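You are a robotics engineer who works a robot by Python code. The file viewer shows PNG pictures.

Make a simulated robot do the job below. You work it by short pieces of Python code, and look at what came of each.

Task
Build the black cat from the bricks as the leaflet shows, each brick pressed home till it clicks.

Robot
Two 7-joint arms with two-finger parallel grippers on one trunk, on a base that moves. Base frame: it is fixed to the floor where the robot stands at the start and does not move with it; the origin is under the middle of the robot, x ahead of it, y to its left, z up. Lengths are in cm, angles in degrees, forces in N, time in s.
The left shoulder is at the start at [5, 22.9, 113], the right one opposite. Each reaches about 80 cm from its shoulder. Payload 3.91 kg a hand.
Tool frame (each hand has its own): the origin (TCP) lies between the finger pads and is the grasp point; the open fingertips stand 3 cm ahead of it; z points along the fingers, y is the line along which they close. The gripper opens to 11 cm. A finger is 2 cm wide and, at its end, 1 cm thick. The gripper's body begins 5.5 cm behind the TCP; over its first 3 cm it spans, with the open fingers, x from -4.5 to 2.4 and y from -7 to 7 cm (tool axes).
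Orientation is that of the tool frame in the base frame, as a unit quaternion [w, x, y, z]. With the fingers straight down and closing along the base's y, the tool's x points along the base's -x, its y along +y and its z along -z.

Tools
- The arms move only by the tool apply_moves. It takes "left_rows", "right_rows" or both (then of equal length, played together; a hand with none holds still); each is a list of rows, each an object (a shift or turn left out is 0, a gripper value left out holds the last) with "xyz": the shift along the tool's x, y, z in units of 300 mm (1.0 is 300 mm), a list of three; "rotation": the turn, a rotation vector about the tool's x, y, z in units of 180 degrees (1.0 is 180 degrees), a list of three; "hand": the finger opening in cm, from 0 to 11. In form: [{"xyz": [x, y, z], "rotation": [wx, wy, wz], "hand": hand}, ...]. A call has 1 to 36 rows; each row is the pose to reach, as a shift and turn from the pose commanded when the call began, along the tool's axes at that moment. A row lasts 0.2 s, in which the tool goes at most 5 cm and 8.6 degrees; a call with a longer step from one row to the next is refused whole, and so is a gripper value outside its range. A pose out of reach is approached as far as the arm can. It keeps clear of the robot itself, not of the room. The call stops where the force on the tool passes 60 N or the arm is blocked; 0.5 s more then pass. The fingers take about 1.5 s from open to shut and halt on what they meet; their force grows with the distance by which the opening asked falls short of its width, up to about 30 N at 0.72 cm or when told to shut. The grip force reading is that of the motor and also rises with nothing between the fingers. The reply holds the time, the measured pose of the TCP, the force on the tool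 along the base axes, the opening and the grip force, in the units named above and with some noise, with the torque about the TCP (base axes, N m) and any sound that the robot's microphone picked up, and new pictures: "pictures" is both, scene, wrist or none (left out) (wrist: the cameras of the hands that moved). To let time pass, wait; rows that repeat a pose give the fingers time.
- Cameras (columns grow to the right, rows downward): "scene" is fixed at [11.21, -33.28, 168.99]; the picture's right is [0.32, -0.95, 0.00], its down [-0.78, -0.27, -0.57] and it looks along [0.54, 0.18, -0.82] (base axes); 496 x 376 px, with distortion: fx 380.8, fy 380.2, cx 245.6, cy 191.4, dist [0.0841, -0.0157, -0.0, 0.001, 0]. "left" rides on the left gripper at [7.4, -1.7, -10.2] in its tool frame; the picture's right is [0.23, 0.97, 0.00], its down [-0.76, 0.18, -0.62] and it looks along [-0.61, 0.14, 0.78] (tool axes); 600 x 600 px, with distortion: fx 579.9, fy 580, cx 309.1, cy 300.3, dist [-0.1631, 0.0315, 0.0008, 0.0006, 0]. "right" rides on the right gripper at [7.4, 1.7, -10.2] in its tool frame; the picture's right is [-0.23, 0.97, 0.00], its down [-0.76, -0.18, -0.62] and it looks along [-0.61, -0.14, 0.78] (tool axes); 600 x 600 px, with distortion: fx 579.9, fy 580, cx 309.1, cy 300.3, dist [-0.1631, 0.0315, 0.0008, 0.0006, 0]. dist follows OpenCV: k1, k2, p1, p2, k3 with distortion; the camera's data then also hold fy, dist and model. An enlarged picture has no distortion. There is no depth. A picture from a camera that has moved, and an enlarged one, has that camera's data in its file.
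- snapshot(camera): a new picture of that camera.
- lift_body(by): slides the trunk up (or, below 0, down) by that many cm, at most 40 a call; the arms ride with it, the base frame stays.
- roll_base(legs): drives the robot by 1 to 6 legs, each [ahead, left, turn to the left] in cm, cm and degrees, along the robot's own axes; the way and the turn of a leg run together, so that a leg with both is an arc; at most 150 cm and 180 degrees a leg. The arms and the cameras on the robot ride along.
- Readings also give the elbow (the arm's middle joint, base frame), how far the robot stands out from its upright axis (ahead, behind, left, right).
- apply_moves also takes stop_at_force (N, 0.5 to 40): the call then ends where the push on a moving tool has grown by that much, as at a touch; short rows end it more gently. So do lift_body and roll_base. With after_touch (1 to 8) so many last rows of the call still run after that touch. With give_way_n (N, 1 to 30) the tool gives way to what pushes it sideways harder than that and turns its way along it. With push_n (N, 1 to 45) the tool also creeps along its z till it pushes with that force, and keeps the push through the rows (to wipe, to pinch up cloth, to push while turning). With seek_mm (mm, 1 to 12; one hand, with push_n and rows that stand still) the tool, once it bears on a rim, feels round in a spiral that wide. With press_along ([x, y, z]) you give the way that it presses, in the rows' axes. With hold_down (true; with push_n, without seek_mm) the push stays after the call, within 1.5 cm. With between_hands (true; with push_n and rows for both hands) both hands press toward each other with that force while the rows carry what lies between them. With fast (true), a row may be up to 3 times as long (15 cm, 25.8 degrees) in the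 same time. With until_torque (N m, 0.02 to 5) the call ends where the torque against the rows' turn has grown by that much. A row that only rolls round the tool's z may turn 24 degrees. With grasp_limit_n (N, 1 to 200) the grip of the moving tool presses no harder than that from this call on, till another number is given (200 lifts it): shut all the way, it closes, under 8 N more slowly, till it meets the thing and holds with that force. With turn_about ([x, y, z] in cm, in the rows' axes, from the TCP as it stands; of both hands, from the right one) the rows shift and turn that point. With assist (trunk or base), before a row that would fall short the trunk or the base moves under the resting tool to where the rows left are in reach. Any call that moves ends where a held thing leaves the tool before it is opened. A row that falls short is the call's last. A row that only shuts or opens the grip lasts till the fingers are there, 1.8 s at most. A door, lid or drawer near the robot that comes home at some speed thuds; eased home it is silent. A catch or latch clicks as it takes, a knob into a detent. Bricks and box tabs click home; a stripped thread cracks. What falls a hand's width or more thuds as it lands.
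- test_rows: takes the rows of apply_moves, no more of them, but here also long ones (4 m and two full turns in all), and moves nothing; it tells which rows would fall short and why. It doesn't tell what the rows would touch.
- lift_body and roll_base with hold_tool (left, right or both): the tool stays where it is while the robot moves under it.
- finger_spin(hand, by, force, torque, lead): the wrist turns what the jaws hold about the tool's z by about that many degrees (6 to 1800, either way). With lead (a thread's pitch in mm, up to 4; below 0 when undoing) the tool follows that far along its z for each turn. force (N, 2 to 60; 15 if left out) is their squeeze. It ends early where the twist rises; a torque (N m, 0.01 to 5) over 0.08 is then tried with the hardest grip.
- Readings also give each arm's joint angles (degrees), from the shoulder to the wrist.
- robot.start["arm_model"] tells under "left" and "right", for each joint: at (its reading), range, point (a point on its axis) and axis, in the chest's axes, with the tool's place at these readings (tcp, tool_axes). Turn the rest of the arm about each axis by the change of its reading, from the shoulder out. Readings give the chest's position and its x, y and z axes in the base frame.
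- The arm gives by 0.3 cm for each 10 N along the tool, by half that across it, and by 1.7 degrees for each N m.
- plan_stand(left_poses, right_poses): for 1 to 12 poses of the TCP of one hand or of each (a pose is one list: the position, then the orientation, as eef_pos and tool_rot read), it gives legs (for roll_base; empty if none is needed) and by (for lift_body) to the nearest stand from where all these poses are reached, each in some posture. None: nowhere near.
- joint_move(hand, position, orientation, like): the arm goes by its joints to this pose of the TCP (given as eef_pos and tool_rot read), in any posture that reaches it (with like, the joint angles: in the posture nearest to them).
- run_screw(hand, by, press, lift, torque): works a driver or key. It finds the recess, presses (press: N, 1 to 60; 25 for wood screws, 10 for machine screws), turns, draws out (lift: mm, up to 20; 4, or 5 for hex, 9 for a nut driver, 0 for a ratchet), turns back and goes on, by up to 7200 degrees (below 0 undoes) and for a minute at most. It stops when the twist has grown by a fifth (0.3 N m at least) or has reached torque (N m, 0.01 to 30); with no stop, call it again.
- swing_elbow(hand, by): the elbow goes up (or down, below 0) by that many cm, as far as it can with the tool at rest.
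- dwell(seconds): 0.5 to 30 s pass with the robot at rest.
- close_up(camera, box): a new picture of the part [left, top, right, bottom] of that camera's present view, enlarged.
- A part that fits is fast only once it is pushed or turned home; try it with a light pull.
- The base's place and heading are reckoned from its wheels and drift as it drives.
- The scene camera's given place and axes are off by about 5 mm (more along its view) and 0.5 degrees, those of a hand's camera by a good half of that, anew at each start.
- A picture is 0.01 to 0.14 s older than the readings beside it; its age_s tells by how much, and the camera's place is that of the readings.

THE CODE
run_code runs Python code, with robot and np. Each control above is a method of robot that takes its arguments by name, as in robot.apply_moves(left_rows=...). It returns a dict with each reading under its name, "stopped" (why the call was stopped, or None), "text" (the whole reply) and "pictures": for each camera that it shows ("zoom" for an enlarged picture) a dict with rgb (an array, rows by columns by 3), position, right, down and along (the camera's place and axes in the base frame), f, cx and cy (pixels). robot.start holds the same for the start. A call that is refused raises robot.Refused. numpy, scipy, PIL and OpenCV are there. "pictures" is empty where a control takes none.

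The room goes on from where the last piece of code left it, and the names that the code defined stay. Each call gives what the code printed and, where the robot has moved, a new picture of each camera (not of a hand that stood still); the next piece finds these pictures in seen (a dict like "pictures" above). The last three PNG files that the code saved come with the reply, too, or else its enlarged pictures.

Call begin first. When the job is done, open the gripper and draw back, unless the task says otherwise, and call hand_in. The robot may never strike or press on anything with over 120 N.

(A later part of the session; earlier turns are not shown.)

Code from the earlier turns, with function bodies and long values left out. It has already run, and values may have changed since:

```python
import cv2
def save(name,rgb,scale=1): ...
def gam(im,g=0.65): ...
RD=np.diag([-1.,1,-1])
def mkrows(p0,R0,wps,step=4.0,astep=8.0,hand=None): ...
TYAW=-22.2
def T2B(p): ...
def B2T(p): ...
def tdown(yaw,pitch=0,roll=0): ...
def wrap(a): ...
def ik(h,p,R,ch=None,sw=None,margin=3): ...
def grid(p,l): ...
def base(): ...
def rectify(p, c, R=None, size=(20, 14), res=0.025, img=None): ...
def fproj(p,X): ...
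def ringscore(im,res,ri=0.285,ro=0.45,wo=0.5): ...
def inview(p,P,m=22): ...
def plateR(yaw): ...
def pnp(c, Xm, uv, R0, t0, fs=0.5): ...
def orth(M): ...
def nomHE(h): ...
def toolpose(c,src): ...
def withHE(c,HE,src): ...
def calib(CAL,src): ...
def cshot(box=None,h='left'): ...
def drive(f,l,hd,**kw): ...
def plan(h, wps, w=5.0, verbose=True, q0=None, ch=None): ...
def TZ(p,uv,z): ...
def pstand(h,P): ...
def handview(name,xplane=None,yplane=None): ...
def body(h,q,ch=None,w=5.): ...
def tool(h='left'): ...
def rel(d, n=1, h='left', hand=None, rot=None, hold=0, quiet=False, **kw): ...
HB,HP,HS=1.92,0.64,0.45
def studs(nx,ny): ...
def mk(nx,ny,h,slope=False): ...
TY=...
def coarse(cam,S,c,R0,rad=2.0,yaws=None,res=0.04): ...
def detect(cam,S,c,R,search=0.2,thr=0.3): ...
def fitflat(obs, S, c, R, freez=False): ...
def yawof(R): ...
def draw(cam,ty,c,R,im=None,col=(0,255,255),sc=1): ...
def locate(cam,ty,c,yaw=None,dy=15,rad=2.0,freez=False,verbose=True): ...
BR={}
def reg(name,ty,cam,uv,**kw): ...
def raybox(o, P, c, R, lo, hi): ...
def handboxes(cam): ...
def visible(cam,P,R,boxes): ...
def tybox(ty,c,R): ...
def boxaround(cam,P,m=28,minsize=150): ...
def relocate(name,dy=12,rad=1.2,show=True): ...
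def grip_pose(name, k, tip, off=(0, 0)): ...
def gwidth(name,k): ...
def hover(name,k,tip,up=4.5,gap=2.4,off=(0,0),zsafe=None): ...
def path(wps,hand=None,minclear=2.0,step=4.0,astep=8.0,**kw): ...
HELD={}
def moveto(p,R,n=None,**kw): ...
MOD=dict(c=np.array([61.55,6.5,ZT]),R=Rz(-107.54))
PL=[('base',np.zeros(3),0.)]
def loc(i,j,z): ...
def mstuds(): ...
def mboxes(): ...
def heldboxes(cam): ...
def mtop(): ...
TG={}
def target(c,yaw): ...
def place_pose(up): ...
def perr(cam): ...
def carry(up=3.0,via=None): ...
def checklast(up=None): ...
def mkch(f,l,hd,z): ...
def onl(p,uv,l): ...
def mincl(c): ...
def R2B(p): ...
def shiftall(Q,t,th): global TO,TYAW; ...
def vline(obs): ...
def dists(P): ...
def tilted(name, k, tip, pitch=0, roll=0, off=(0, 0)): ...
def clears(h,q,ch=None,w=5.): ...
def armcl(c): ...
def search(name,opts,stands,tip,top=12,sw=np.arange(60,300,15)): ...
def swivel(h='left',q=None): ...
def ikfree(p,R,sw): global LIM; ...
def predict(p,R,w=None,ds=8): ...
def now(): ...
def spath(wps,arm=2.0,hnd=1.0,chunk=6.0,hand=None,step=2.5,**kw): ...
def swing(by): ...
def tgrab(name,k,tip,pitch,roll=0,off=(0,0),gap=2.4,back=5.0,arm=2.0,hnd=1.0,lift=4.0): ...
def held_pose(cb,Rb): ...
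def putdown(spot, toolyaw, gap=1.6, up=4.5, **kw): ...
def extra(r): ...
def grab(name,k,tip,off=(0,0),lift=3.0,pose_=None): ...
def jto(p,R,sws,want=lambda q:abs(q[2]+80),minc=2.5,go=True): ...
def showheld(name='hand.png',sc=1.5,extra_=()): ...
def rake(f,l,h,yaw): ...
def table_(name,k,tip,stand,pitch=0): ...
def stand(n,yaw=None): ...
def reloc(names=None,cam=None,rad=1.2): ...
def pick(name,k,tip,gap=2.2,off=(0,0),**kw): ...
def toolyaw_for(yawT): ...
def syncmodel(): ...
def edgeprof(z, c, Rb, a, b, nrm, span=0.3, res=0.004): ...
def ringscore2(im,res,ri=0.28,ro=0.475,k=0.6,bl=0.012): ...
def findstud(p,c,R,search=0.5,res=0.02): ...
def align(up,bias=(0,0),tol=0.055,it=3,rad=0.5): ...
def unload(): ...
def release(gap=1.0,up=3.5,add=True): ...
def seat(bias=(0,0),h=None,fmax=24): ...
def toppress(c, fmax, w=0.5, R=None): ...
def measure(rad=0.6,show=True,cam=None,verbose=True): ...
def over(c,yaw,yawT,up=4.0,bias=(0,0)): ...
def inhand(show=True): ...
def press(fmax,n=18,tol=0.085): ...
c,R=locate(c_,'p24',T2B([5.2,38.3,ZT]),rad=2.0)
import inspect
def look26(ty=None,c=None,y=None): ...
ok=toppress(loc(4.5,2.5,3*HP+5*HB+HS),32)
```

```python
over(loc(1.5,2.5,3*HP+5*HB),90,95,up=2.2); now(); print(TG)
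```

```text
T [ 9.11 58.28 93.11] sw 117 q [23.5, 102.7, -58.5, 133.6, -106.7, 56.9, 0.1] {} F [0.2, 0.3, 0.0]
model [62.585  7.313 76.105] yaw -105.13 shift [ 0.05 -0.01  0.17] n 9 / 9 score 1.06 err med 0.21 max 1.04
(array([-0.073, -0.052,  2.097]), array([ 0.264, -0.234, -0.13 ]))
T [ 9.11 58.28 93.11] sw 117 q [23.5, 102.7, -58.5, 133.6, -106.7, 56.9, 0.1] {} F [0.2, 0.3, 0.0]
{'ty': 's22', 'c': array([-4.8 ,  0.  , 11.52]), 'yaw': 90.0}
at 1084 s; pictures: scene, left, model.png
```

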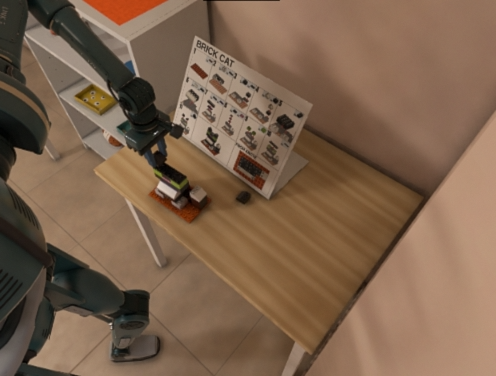

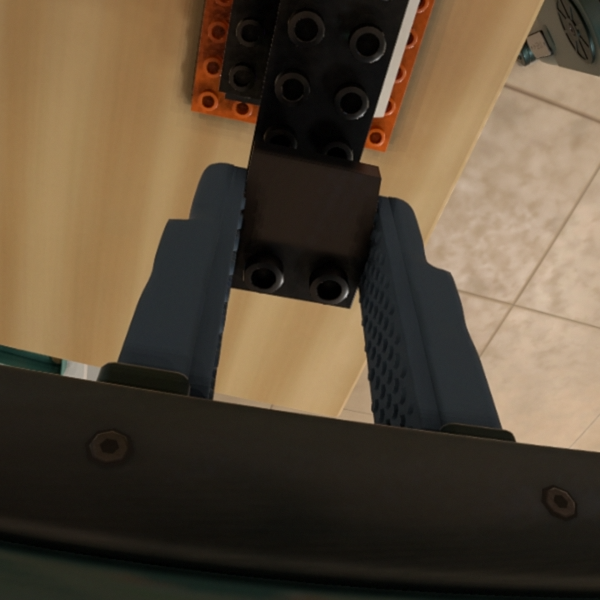

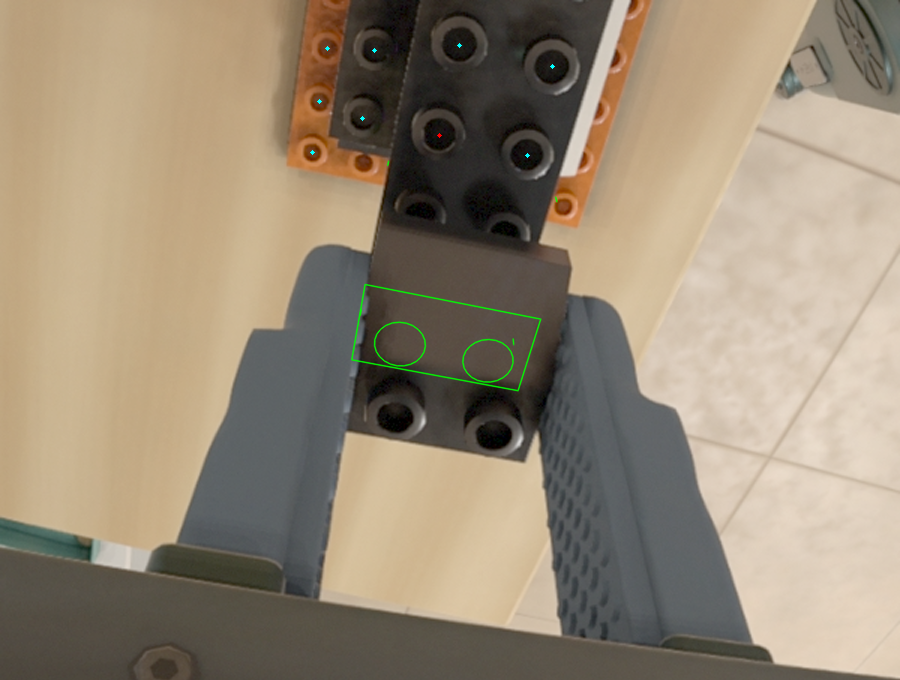

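```python
align(0.75,(-0.025,-0.01),tol=0.045); ok=press(20,tol=0.07); print(ok)
if ok: release(); checklast()
```

```text
off [-0.074 -0.056  2.087] rot [ 0.26 -0.23 -0.07] F [0.2, 0.3, 0.0]
  off [0.005 0.023 0.741] rot [ 0.31 -0.2  -0.03] F [-0.4, 0.0, 0.4]
touch [0.051 0.033 0.359] [ 0.31 -0.2   0.07]
[(91.39, 5.6), (91.39, 10.5), (91.36, 12.4), (91.37, 18.1), (91.34, 23.6)] F [-0.3, 0.7, 23.6] no click
now [0.044 0.012 0.299] [ 0.515 -0.043  0.256]
False
at 1090 s; pictures: scene, left, model.png
```

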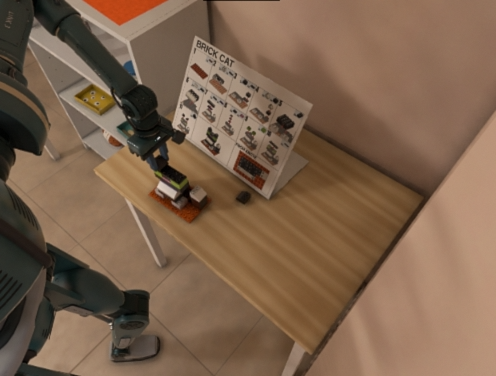

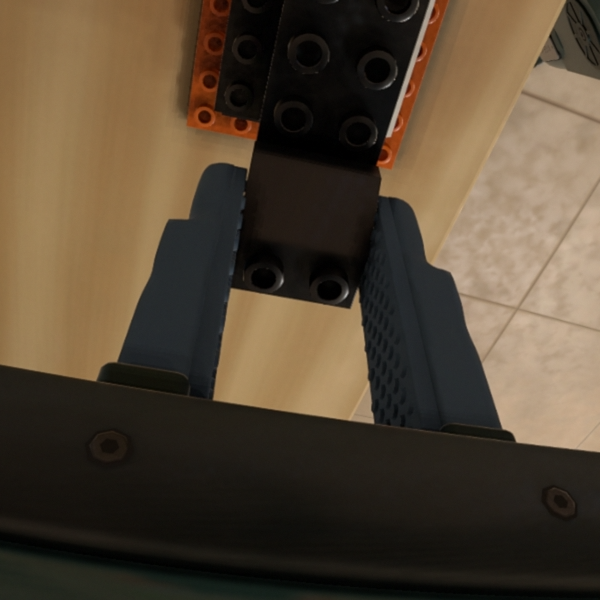

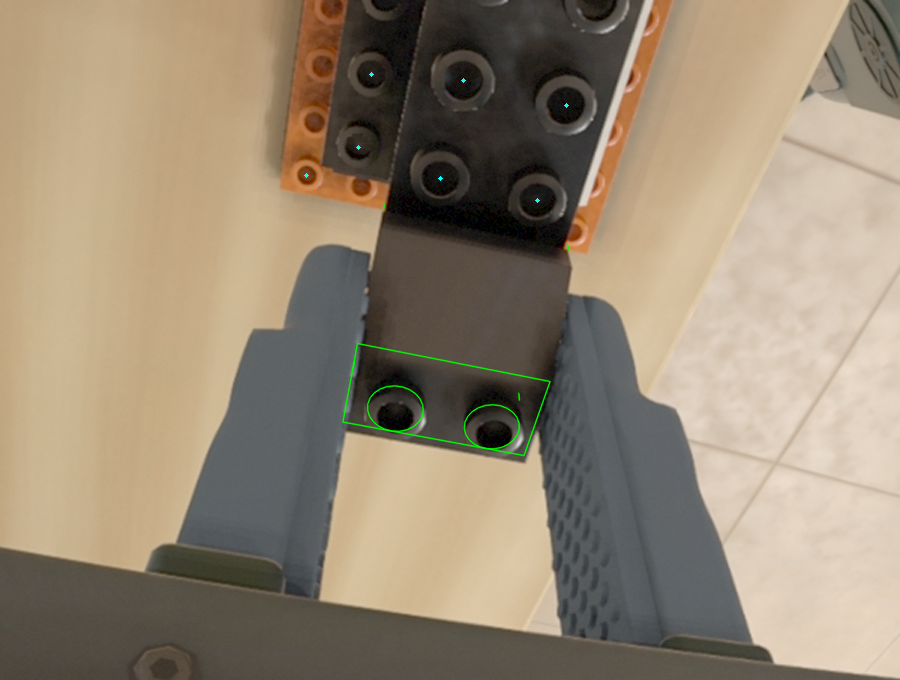

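```python
unload(); rel([0,0,0.4],2); inhand(); align(0.65,(-0.055,-0.01),tol=0.035,it=3); ok=press(20,tol=0.11); print(ok)
if ok: release(); checklast()
```

```text
z 91.47 F [-0.1, -0.3, 0.6] M [0.02, 0.07, 0.0] w 3.06 g 30.0 None
in hand [-0.033 -0.     3.412] yaw -89.86 n 2 score 0.99 err 0.00 
  off [-0.064 -0.019  0.62 ] rot [-0.02  0.12 -0.04] F [-0.1, -0.3, 0.6]
touch [-0.042 -0.006  0.235] [ 0.02  0.14 -0.17]
  >> heard: click
[(91.11, 2.1), (91.09, 8.1), (91.04, 12.6), (90.85, 9.2), (90.83, 12.8), (90.83, 19.2), (90.81, 22.7)] F [1.2, 4.6, 22.7] CLICK
now [-0.043 -0.009 -0.093] [ 0.141 -0.062 -0.13 ]
True
model [62.561  7.364 76.041] yaw -105.37 shift [-0.06 -0.01  0.04] n 7 / 7 score 1.17 err med 0.19 max 0.48
last piece off [0.021 0.001 0.   ] yaw 0.01 n 2 err 0.05
at 1100 s; pictures: scene, left, hand.png, model.png, check.png
```

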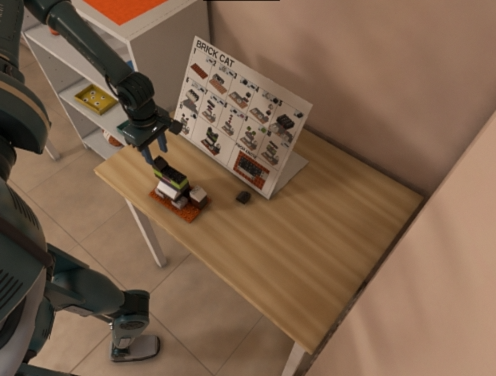

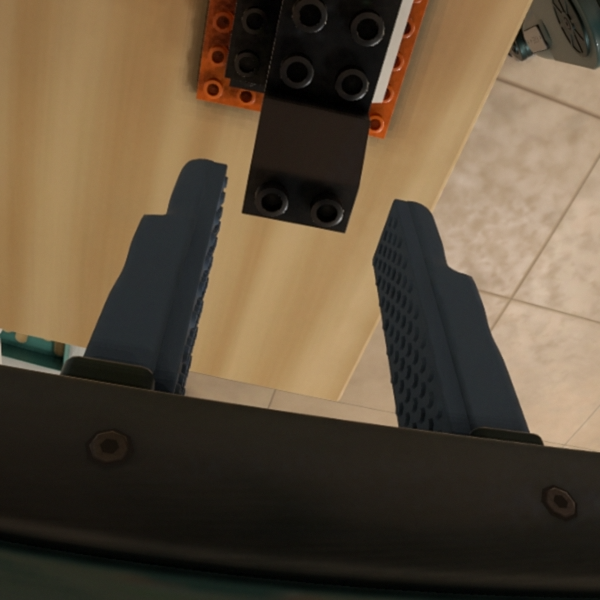

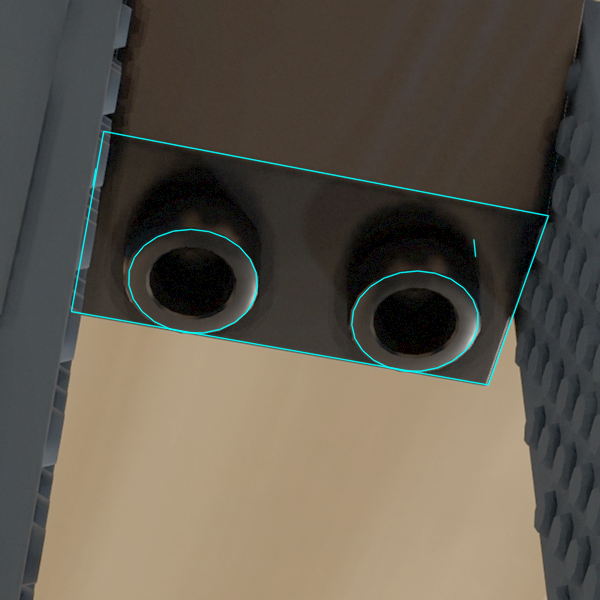

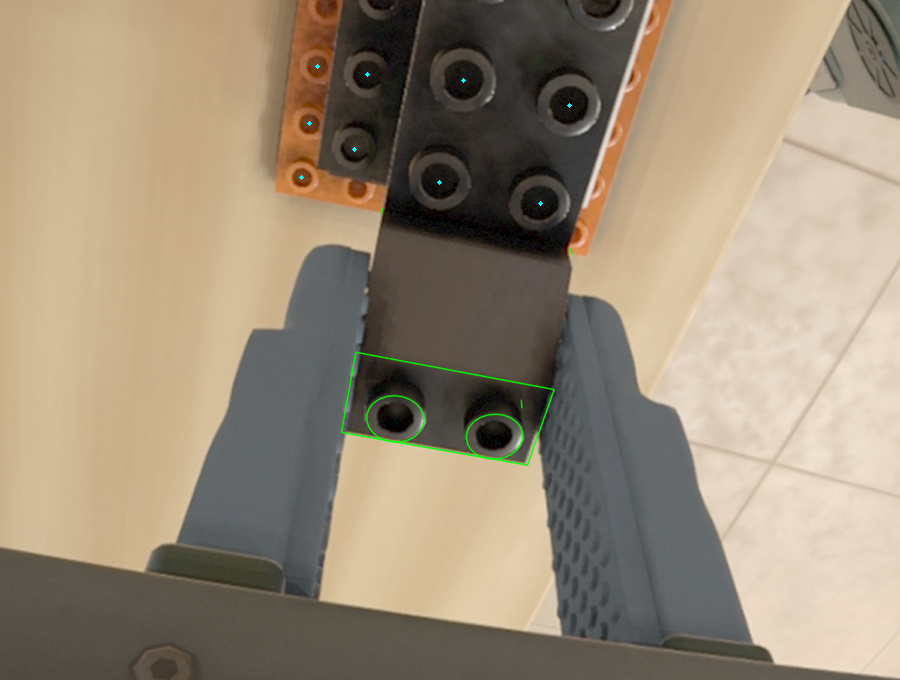

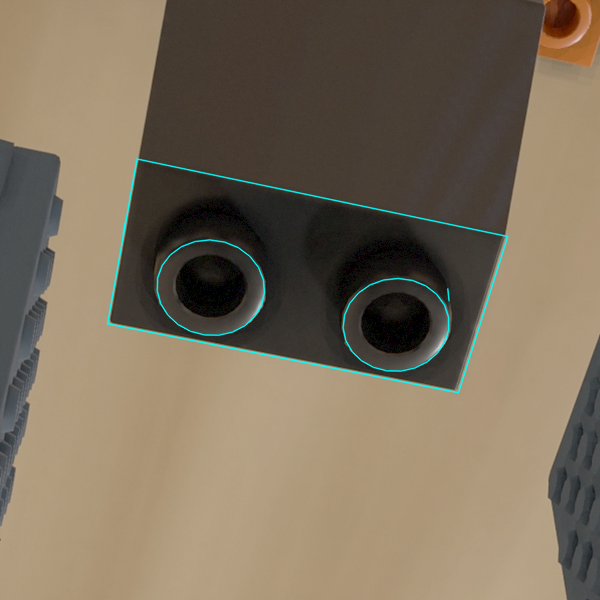

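```python
p,R=grip_pose('slopeA',-1,0.35); print(B2T(p),predict(p,R,5.4), predict(p+[0,0,4.5]+R@[1.0,0,0],R,5.4), predict(np.r_[p[:2],95],R,5.4))
c=predict(p,R,5.4); assert min(list(c.values())+[9])>1.8
pick('slopeA',-1,0.35)
```

```text
[21.423 39.662 79.35 ] {'leaf:hand': 0.5, 'gusset:hand': 1.5} {'leaf:hand': 2.6, 'gusset:hand': 3.8} {}
Traceback (most recent call last):
  File "code155", line 2, in <module>
    c=predict(p,R,5.4); assert min(list(c.values())+[9])>1.8
                               ^^^^^^^^^^^^^^^^^^^^^^^^^^^^^
AssertionError
at 1100 s; pictures: none, as the robot has not moved
```

```python
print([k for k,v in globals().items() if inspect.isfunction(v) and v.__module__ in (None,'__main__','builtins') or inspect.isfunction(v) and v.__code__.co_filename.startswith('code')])
for k in (2,):
    p,R=grip_pose('slopeA',k,0.12); print(k,wrap(yawof(R@RD)-TYAW),predict(p,R,5.4), predict(p+[0,0,4.5]+R@[1.0,0,0],R,5.4))
print(TY['s22'])
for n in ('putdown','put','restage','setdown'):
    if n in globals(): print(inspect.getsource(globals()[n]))
```

```text
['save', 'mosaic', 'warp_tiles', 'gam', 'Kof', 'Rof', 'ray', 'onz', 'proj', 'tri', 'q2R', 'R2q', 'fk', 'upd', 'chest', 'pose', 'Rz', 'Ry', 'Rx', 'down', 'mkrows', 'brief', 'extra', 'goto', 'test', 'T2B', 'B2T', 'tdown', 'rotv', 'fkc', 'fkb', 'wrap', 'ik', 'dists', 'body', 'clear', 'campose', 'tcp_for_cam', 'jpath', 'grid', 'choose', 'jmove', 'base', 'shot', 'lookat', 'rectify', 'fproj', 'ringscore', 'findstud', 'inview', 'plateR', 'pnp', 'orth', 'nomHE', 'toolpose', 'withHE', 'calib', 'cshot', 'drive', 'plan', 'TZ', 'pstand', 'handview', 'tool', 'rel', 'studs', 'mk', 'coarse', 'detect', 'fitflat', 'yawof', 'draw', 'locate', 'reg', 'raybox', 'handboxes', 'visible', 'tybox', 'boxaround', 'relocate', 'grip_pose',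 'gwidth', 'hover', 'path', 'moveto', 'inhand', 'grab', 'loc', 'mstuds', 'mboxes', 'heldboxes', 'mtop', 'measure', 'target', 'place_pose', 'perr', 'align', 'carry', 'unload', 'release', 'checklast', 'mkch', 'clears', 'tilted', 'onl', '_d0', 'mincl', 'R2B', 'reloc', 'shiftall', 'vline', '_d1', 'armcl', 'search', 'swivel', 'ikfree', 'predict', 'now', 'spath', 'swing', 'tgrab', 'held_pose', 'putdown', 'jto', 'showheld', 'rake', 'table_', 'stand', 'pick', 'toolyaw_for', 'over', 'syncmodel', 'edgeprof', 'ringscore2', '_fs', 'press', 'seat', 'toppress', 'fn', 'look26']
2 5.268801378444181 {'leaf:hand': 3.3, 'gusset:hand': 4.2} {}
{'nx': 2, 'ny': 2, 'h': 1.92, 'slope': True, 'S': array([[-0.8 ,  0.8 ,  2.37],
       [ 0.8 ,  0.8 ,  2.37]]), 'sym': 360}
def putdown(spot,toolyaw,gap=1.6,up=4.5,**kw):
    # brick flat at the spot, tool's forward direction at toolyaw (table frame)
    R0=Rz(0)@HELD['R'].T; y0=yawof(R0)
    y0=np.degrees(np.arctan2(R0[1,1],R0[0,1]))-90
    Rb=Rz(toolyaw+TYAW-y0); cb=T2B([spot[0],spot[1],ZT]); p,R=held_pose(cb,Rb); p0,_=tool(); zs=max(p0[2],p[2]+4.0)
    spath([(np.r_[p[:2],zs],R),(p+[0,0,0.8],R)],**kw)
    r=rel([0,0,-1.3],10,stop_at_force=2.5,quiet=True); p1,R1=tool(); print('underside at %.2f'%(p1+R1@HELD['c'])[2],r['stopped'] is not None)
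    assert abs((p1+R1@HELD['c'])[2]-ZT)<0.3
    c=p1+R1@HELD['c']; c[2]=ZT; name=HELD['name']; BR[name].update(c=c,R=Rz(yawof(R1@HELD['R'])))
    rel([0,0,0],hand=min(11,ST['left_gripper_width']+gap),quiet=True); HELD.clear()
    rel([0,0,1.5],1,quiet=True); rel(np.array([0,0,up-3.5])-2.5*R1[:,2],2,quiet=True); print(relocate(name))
at 1100 s; pictures: none, as the robot has not moved
```

```python
pick('slopeA',2,0.12)
putdown((14,32),5.3)
```

```text
tool yawT 5
T [20.16 39.7  83.38] sw 76 q [39.3, 51.6, -55.7, 87.2, -118.7, 80.3, -101.3] {} F [0.3, 0.1, -0.3]
slopeA T [21.8  39.74 76.  ] yawT -174.0 moved [ 0.38 -0.06  0.  ] n 2 / 2 score 1.17 err max 0.00
z 79.08 F [-0.3, -0.5, -0.1] M [-0.02, 0.0, 0.0] w 3.08 g 30.3 None
expected [-0.08  -0.077  3.078] yaw -179.98
z 82.55 F [0.3, -0.1, -0.9] M [0.04, 0.02, -0.01] w 3.08 g 30.0 None
in hand [-0.02  -0.006  3.177] yaw -179.92 n 2 score 1.04 err 0.00 
T [14.   32.14 79.86] sw 69 q [41.2, 38.5, -61.9, 83.3, -125.6, 80.2, -92.1] {} F [0.5, 0.6, 0.0]
underside at 75.97 True
slopeA T [14.04 32.14 76.  ] yawT -175.0 moved [0.01 0.07 0.  ] n 2 / 2 score 1.21 err max 0.08
True
at 1118 s; pictures: scene, left, hand.png, loc.png
```

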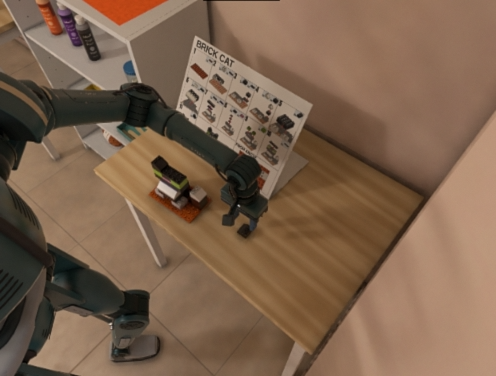

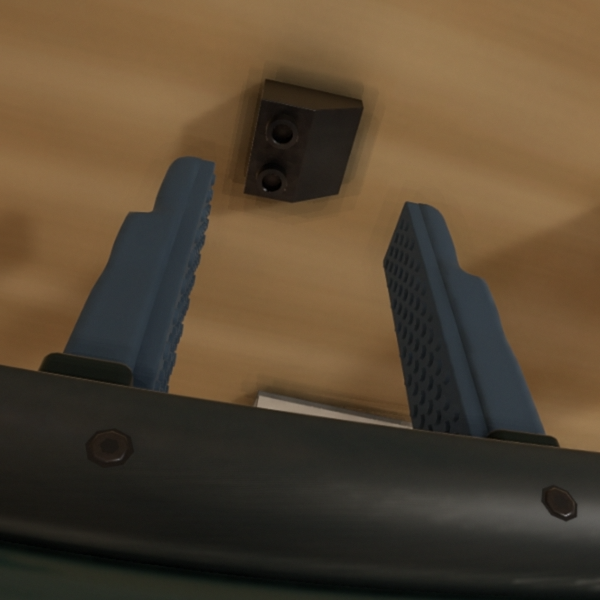

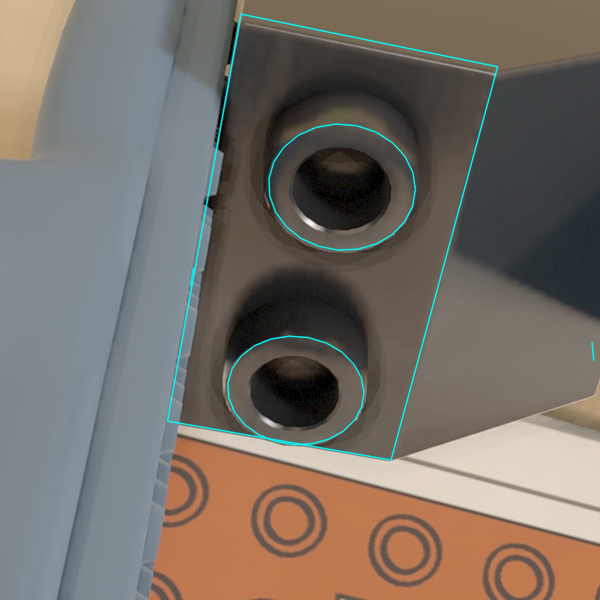

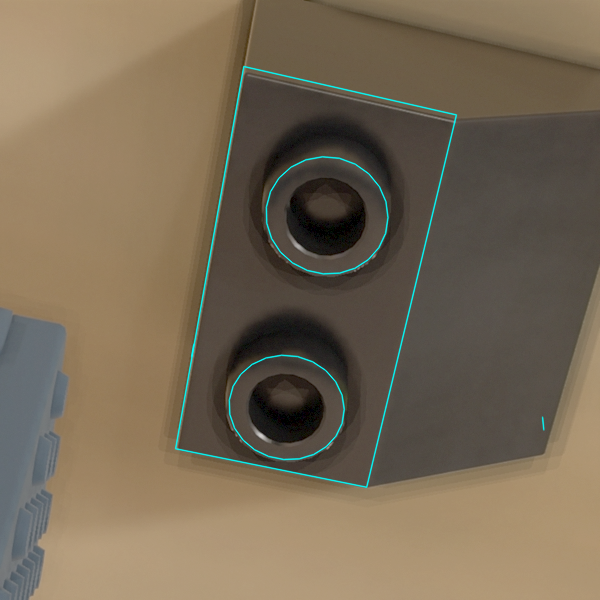

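```python
pick('slopeA',-1,0.35)
over(loc(5.5,2.5,3*HP+5*HB),-90,95,up=2.2); now(); print(TG)
```

```text
tool yawT 95
T [14.09 31.32 83.73] sw 63 q [40.7, 37.7, -55.0, 87.3, -126.9, 88.1, -2.4] {} F [-0.4, 0.8, 0.0]
slopeA T [14.05 32.1  76.  ] yawT -175.0 moved [-0.01 -0.04  0.  ] n 2 / 2 score 1.20 err max 0.02
z 79.38 F [0.6, -0.1, 0.3] M [-0.02, -0.03, 0.01] w 3.08 g 29.5 None
expected [-0.059 -0.055  3.377] yaw 90.19
z 82.99 F [0.3, 0.1, 0.3] M [0.0, 0.02, 0.01] w 3.08 g 29.6 None
in hand [-0.061 -0.005  3.531] yaw 89.95 n 2 score 1.00 err 0.00 
T [ 9.91 52.07 94.85] sw 97 q [20.3, 87.6, -40.9, 130.4, -105.1, 76.0, 3.8] {} F [0.3, 0.3, -0.1]
model [62.558  7.412 76.015] yaw -105.45 shift [-0.    0.05 -0.03] n 16 / 16 score 1.05 err med 0.21 max 0.81
model [62.491  7.35  76.066] yaw -105.47 shift [-0.07 -0.06  0.05] n 12 / 12 score 1.03 err med 0.18 max 0.78
(array([-0.296,  0.082,  2.127]), array([0.098, 0.225, 0.001]))
T [ 9.8  52.11 93.18] sw 98 q [18.7, 86.3, -42.4, 129.3, -107.9, 74.3, 4.0] {} F [0.7, -0.4, 0.8]
{'ty': 's22', 'c': array([ 1.6 ,  0.  , 11.52]), 'yaw': -90.0}
at 1134 s; pictures: scene, left, loc.png, hand.png, model.png
```

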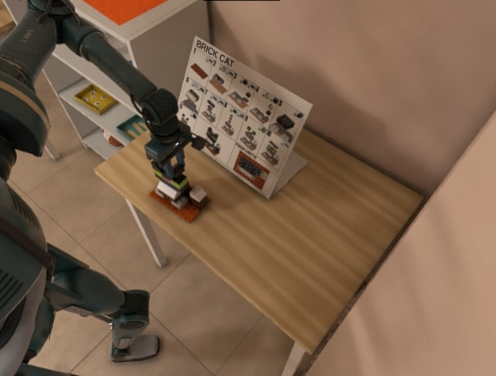

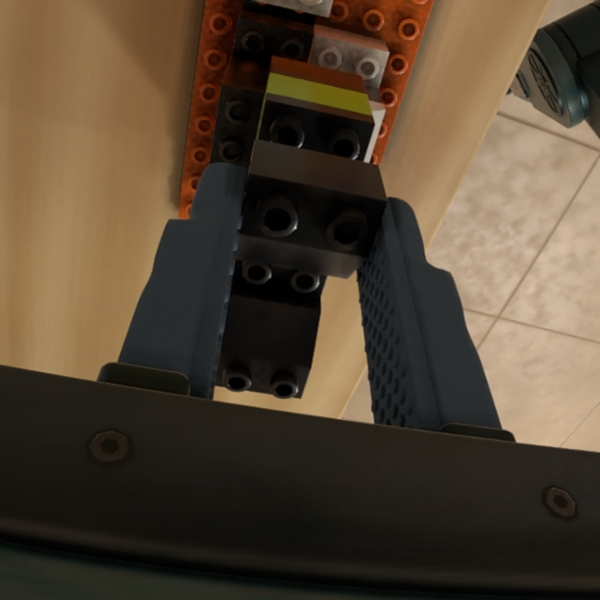

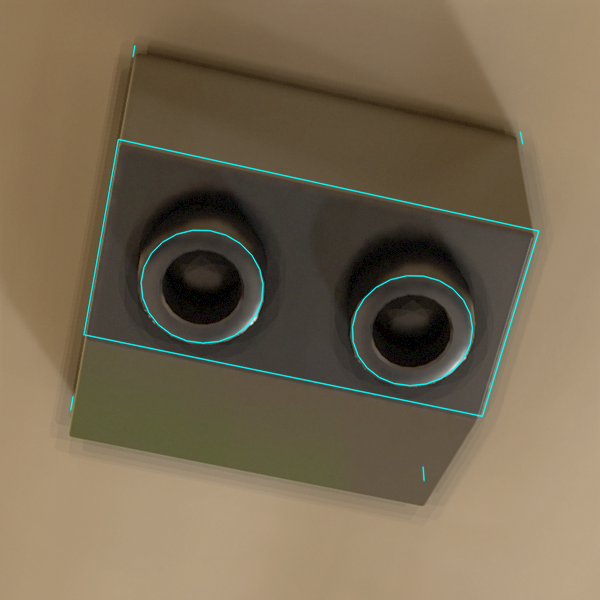

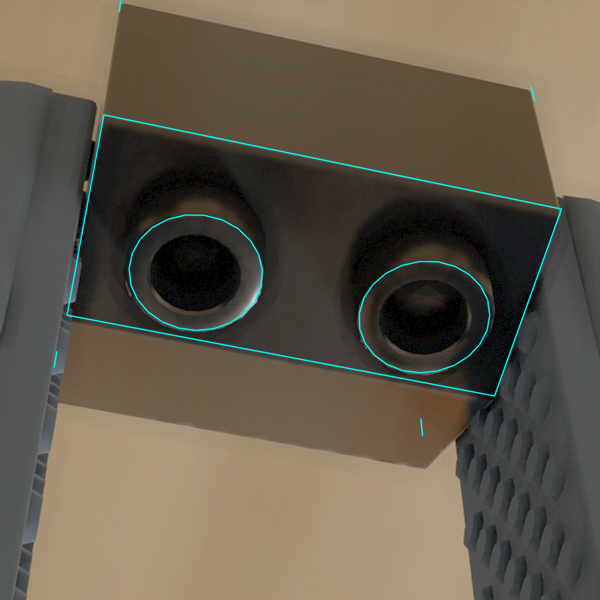

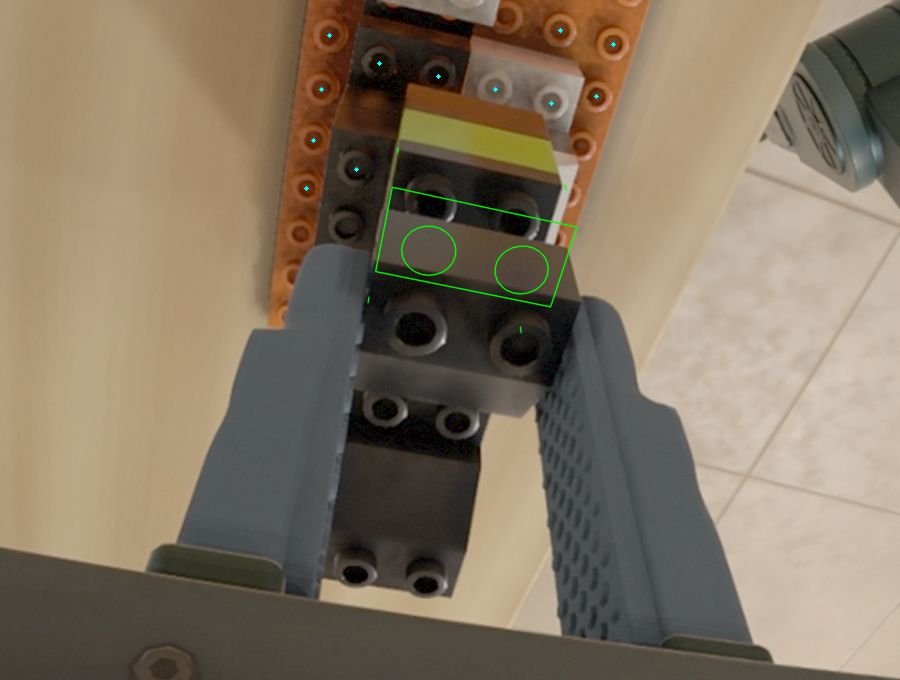

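```python
def inhand_z(zfix):
    t=TY[HELD['ty']]; cam=cshot(); p,R=cam['tool']; c=p+R@HELD['c']; Rb=R@HELD['R']
    z=cshot(boxaround(cam,c+t['S']@Rb.T,55)); p,R=z['tool']; c=p+R@HELD['c']; Rb=R@HELD['R']
    I,U,sc=detect(z,t['S'],c,Rb); c1,R1,e1=fitflat([(z,I,U)],t['S'],c,Rb,freez=True); print('free',R.T@(c1-p),sc)
    c=p+R@np.r_[HELD['c'][:2],zfix]; c,Rb,e=fitflat([(z,I,U)],t['S'],c,Rb)
    HELD['c'],HELD['R']=R.T@(c-p),R.T@Rb; print('fixed',HELD['c'],'yaw %.2f'%yawof(RD@HELD['R']),e); save('hand.png',draw(z,t,c,Rb))
inhand_z(3.39)
align(0.68,(-0.035,-0.01),tol=0.04); ok=press(20,tol=0.075); print(ok)
if ok: release(up=5); checklast()
```

```text
free [-0.066  0.     3.545] [1.134 1.054]
fixed [ 0.026 -0.022  3.39 ] yaw 90.14 [0.472 0.53 ]
  off [-0.208  0.099  2.265] rot [0.1  0.22 0.19] F [0.7, -0.4, 0.8]
  off [ 0.019 -0.025  0.674] rot [0.09 0.22 0.2 ] F [-0.2, 0.4, 0.1]
  off [ 0.046 -0.022  0.711] rot [0.1  0.21 0.22] F [-0.4, 1.0, -0.1]
  off [0.042 0.009 0.732] rot [-0.06 -0.49  0.2 ] F [-0.1, -0.9, -0.6]
touch [0.021 0.005 0.361] [-0.03 -0.45  0.16]
  >> heard: click
[(91.24, 5.9), (91.24, 7.0), (91.01, 8.7), (90.91, 10.1), (90.95, 14.9)] F [0.2, 1.2, 14.9] CLICK
now [ 0.038 -0.002  0.052] [ 0.145 -0.307  0.055]
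True
model [62.527  7.367 75.984] yaw -105.33 shift [ 0.01 -0.07 -0.02] n 16 / 16 score 1.06 err med 0.23 max 1.00
last piece off [-0.009 -0.013  0.   ] yaw 0.01 n 2 err 0.01
at 1144 s; pictures: scene, left, hand.png, model.png, check.png
```

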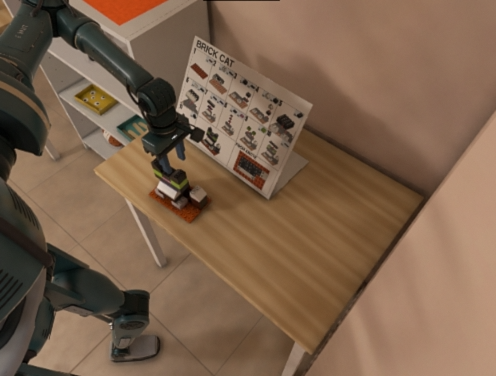

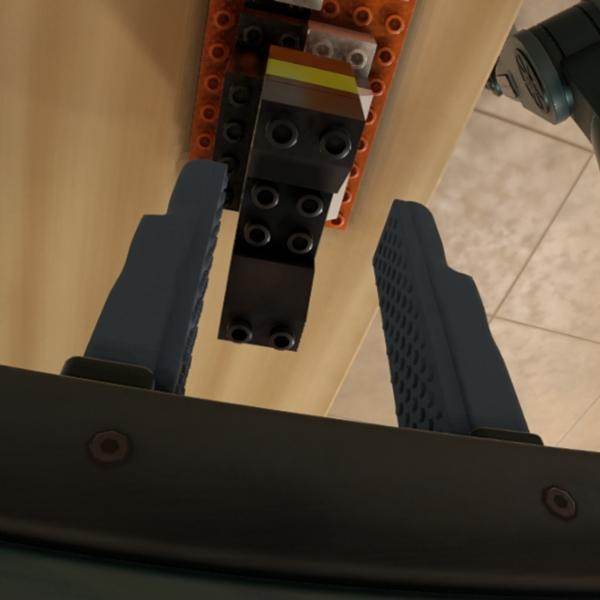

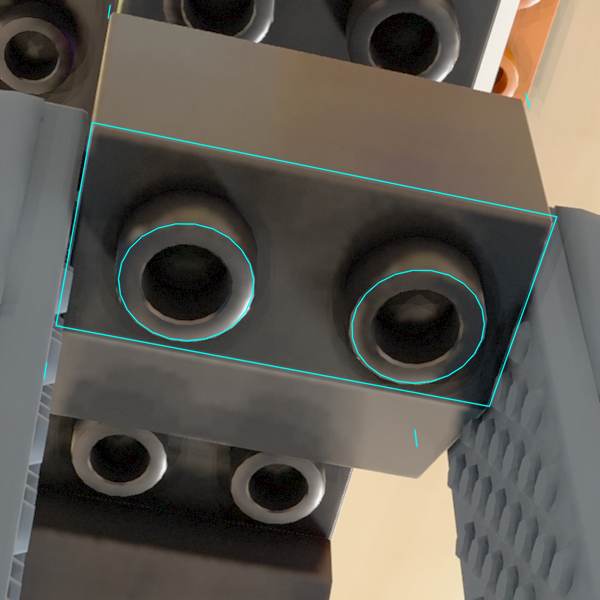

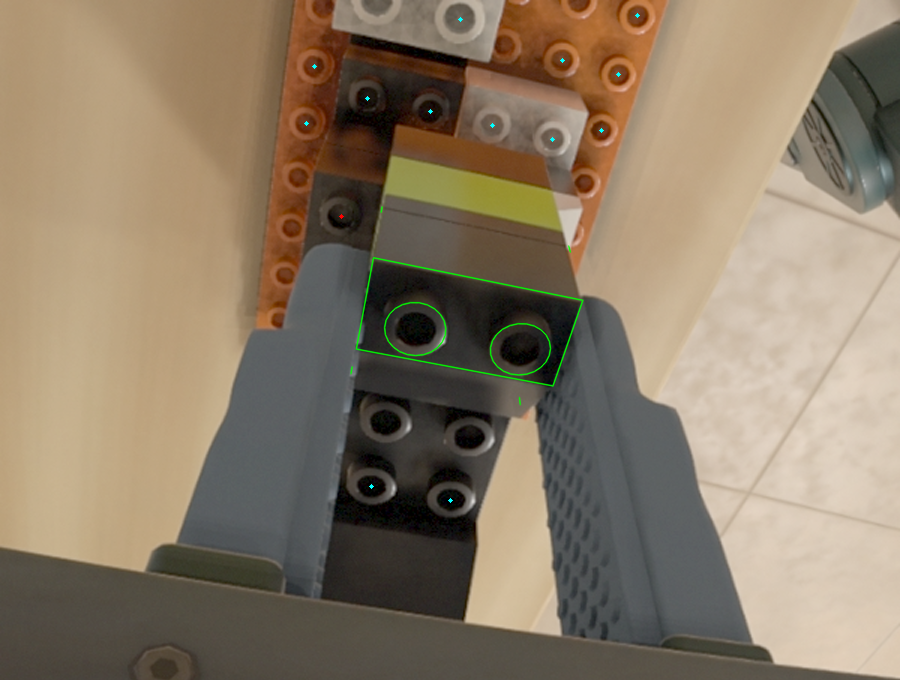

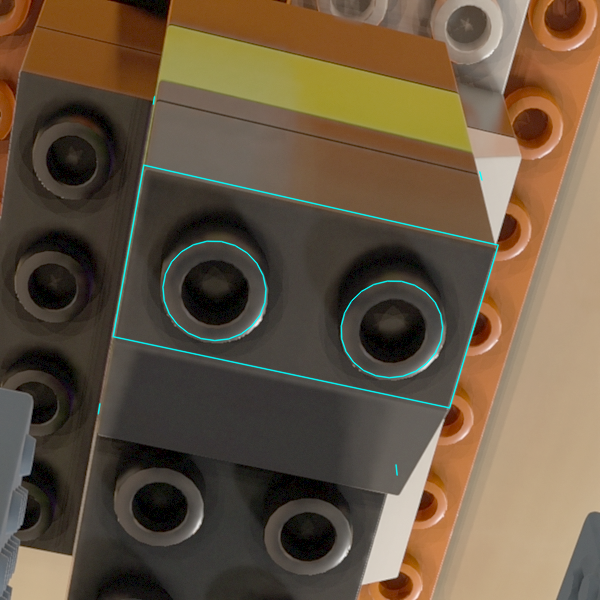

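```python
print(B2T([0,0,0]), base(), len(PL), BR)
p0,R0=tool(); rel([0,0,98-p0[2]],2,quiet=True); rel([0,0,0],hand=11,quiet=True)
p0,R0=tool(); spath([(p0,tdown(20))],chunk=12,step=4)
```

```text
[-46.077  24.131   0.   ] [-35.841  47.608 -44.474] 22 {}
T [ 9.65 51.95 98.01] sw 96 q [22.0, 89.8, -36.9, 132.8, -100.3, 79.4, -71.6] {} F [0.1, 0.4, -0.1]
at 1150 s; pictures: scene, left
```

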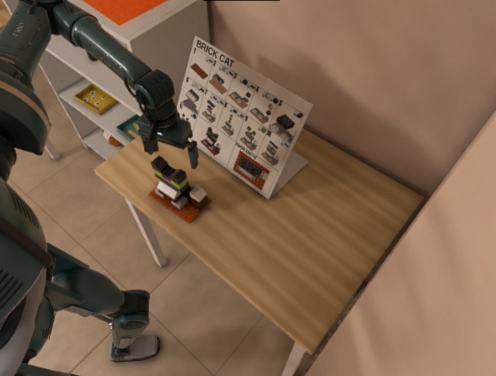

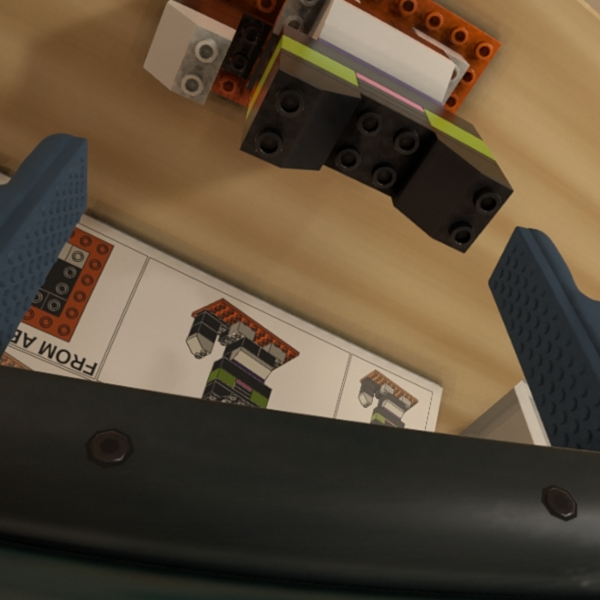

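```python
b=base(); drive(-46,42,b[2]); now()
for pitch in (20,-20):
    R=tdown(20,pitch); print(pitch, np.round(B2T(R[:,2])-B2T([0,0,0]),2))
```

```text
base [-45.942  42.537 -44.574] None
T [-0.51 46.4  98.11] sw 96 q [22.0, 89.8, -36.9, 132.8, -100.3, 79.5, -71.5] {} F [-0.1, -0.2, 0.4]
20 [ 0.32  0.12 -0.94]
-20 [-0.32 -0.12 -0.94]
at 1152 s; pictures: scene, right, left
```

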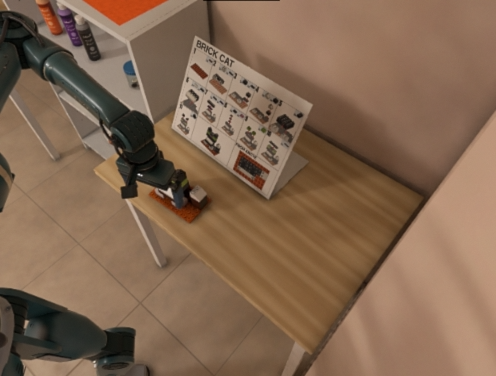

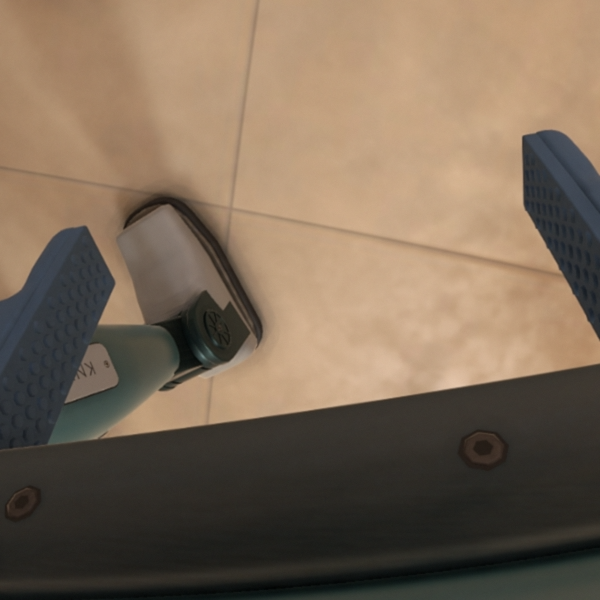

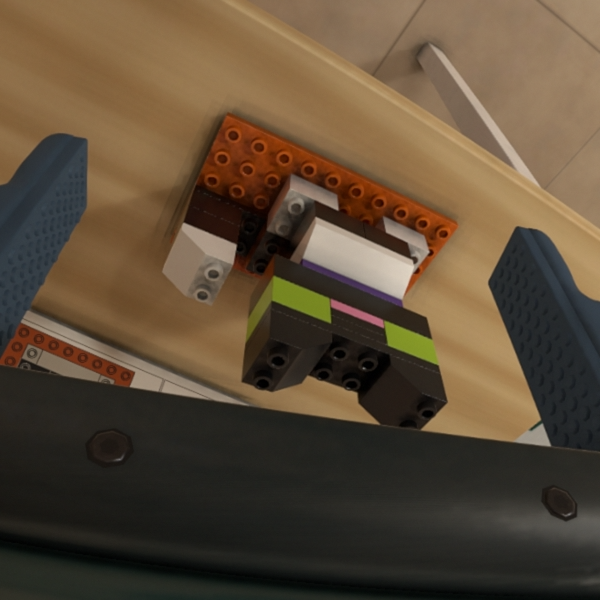

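```python
p=T2B([-2.5,47,88.5]); R=tdown(25,22); p0,R0=tool()
print(robot.test_rows(left_rows=mkrows(p0,R0,[(p,R)],2.5,7))['text'][:300])
print([(int(a),q.round().tolist()) for a,q in ik('left',p,R,sw=[80,90,100,110],margin=2) if q[4]<0])
```

```text
every row is in reach
[(80, [2.0, 67.0, -38.0, 135.0, -149.0, 97.0, -55.0]), (90, [23.0, 73.0, -61.0, 135.0, -145.0, 92.0, -47.0]), (100, [55.0, 75.0, -97.0, 135.0, -142.0, 86.0, -40.0]), (110, [84.0, 71.0, -129.0, 135.0, -139.0, 80.0, -32.0])]
at 1152 s; pictures: scene
```

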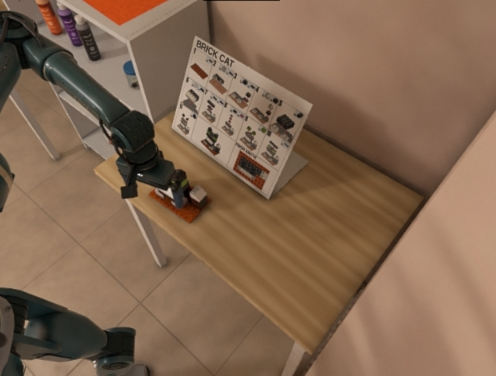

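```python
spath([(T2B([-2.5,47,94]),tdown(25,10)),(p,R)],chunk=12,step=2.5)
cam=cshot()
def pts(i0,i1,j0,j1,z0,z1): return np.array([MOD['c']+MOD['R']@loc(i,j,z) for i in (i0,i1) for j in (j0,j1) for z in (z0,z1)])
for nm,P in (('v_all.png',pts(-.5,9.5,-.5,4.5,0,14)),('v_head.png',pts(.5,6.5,1.5,3.5,7,13.9)),('v_body.png',pts(.5,9.5,.5,3.5,0.5,7))):
    z=cshot(boxaround(cam,P,12)); im=cv2.resize(gam(z['rgb'],.6)[::-1,::-1],None,fx=1.7,fy=1.7,interpolation=cv2.INTER_CUBIC); save(nm,np.ascontiguousarray(im))
```

```text
T [-2.44 46.8  88.47] sw 86 q [13.4, 71.4, -50.7, 135.1, -146.0, 93.3, -50.1] {} F [0.2, 0.3, 0.3]
at 1154 s; pictures: scene, left, v_all.png, v_head.png, v_body.png
```

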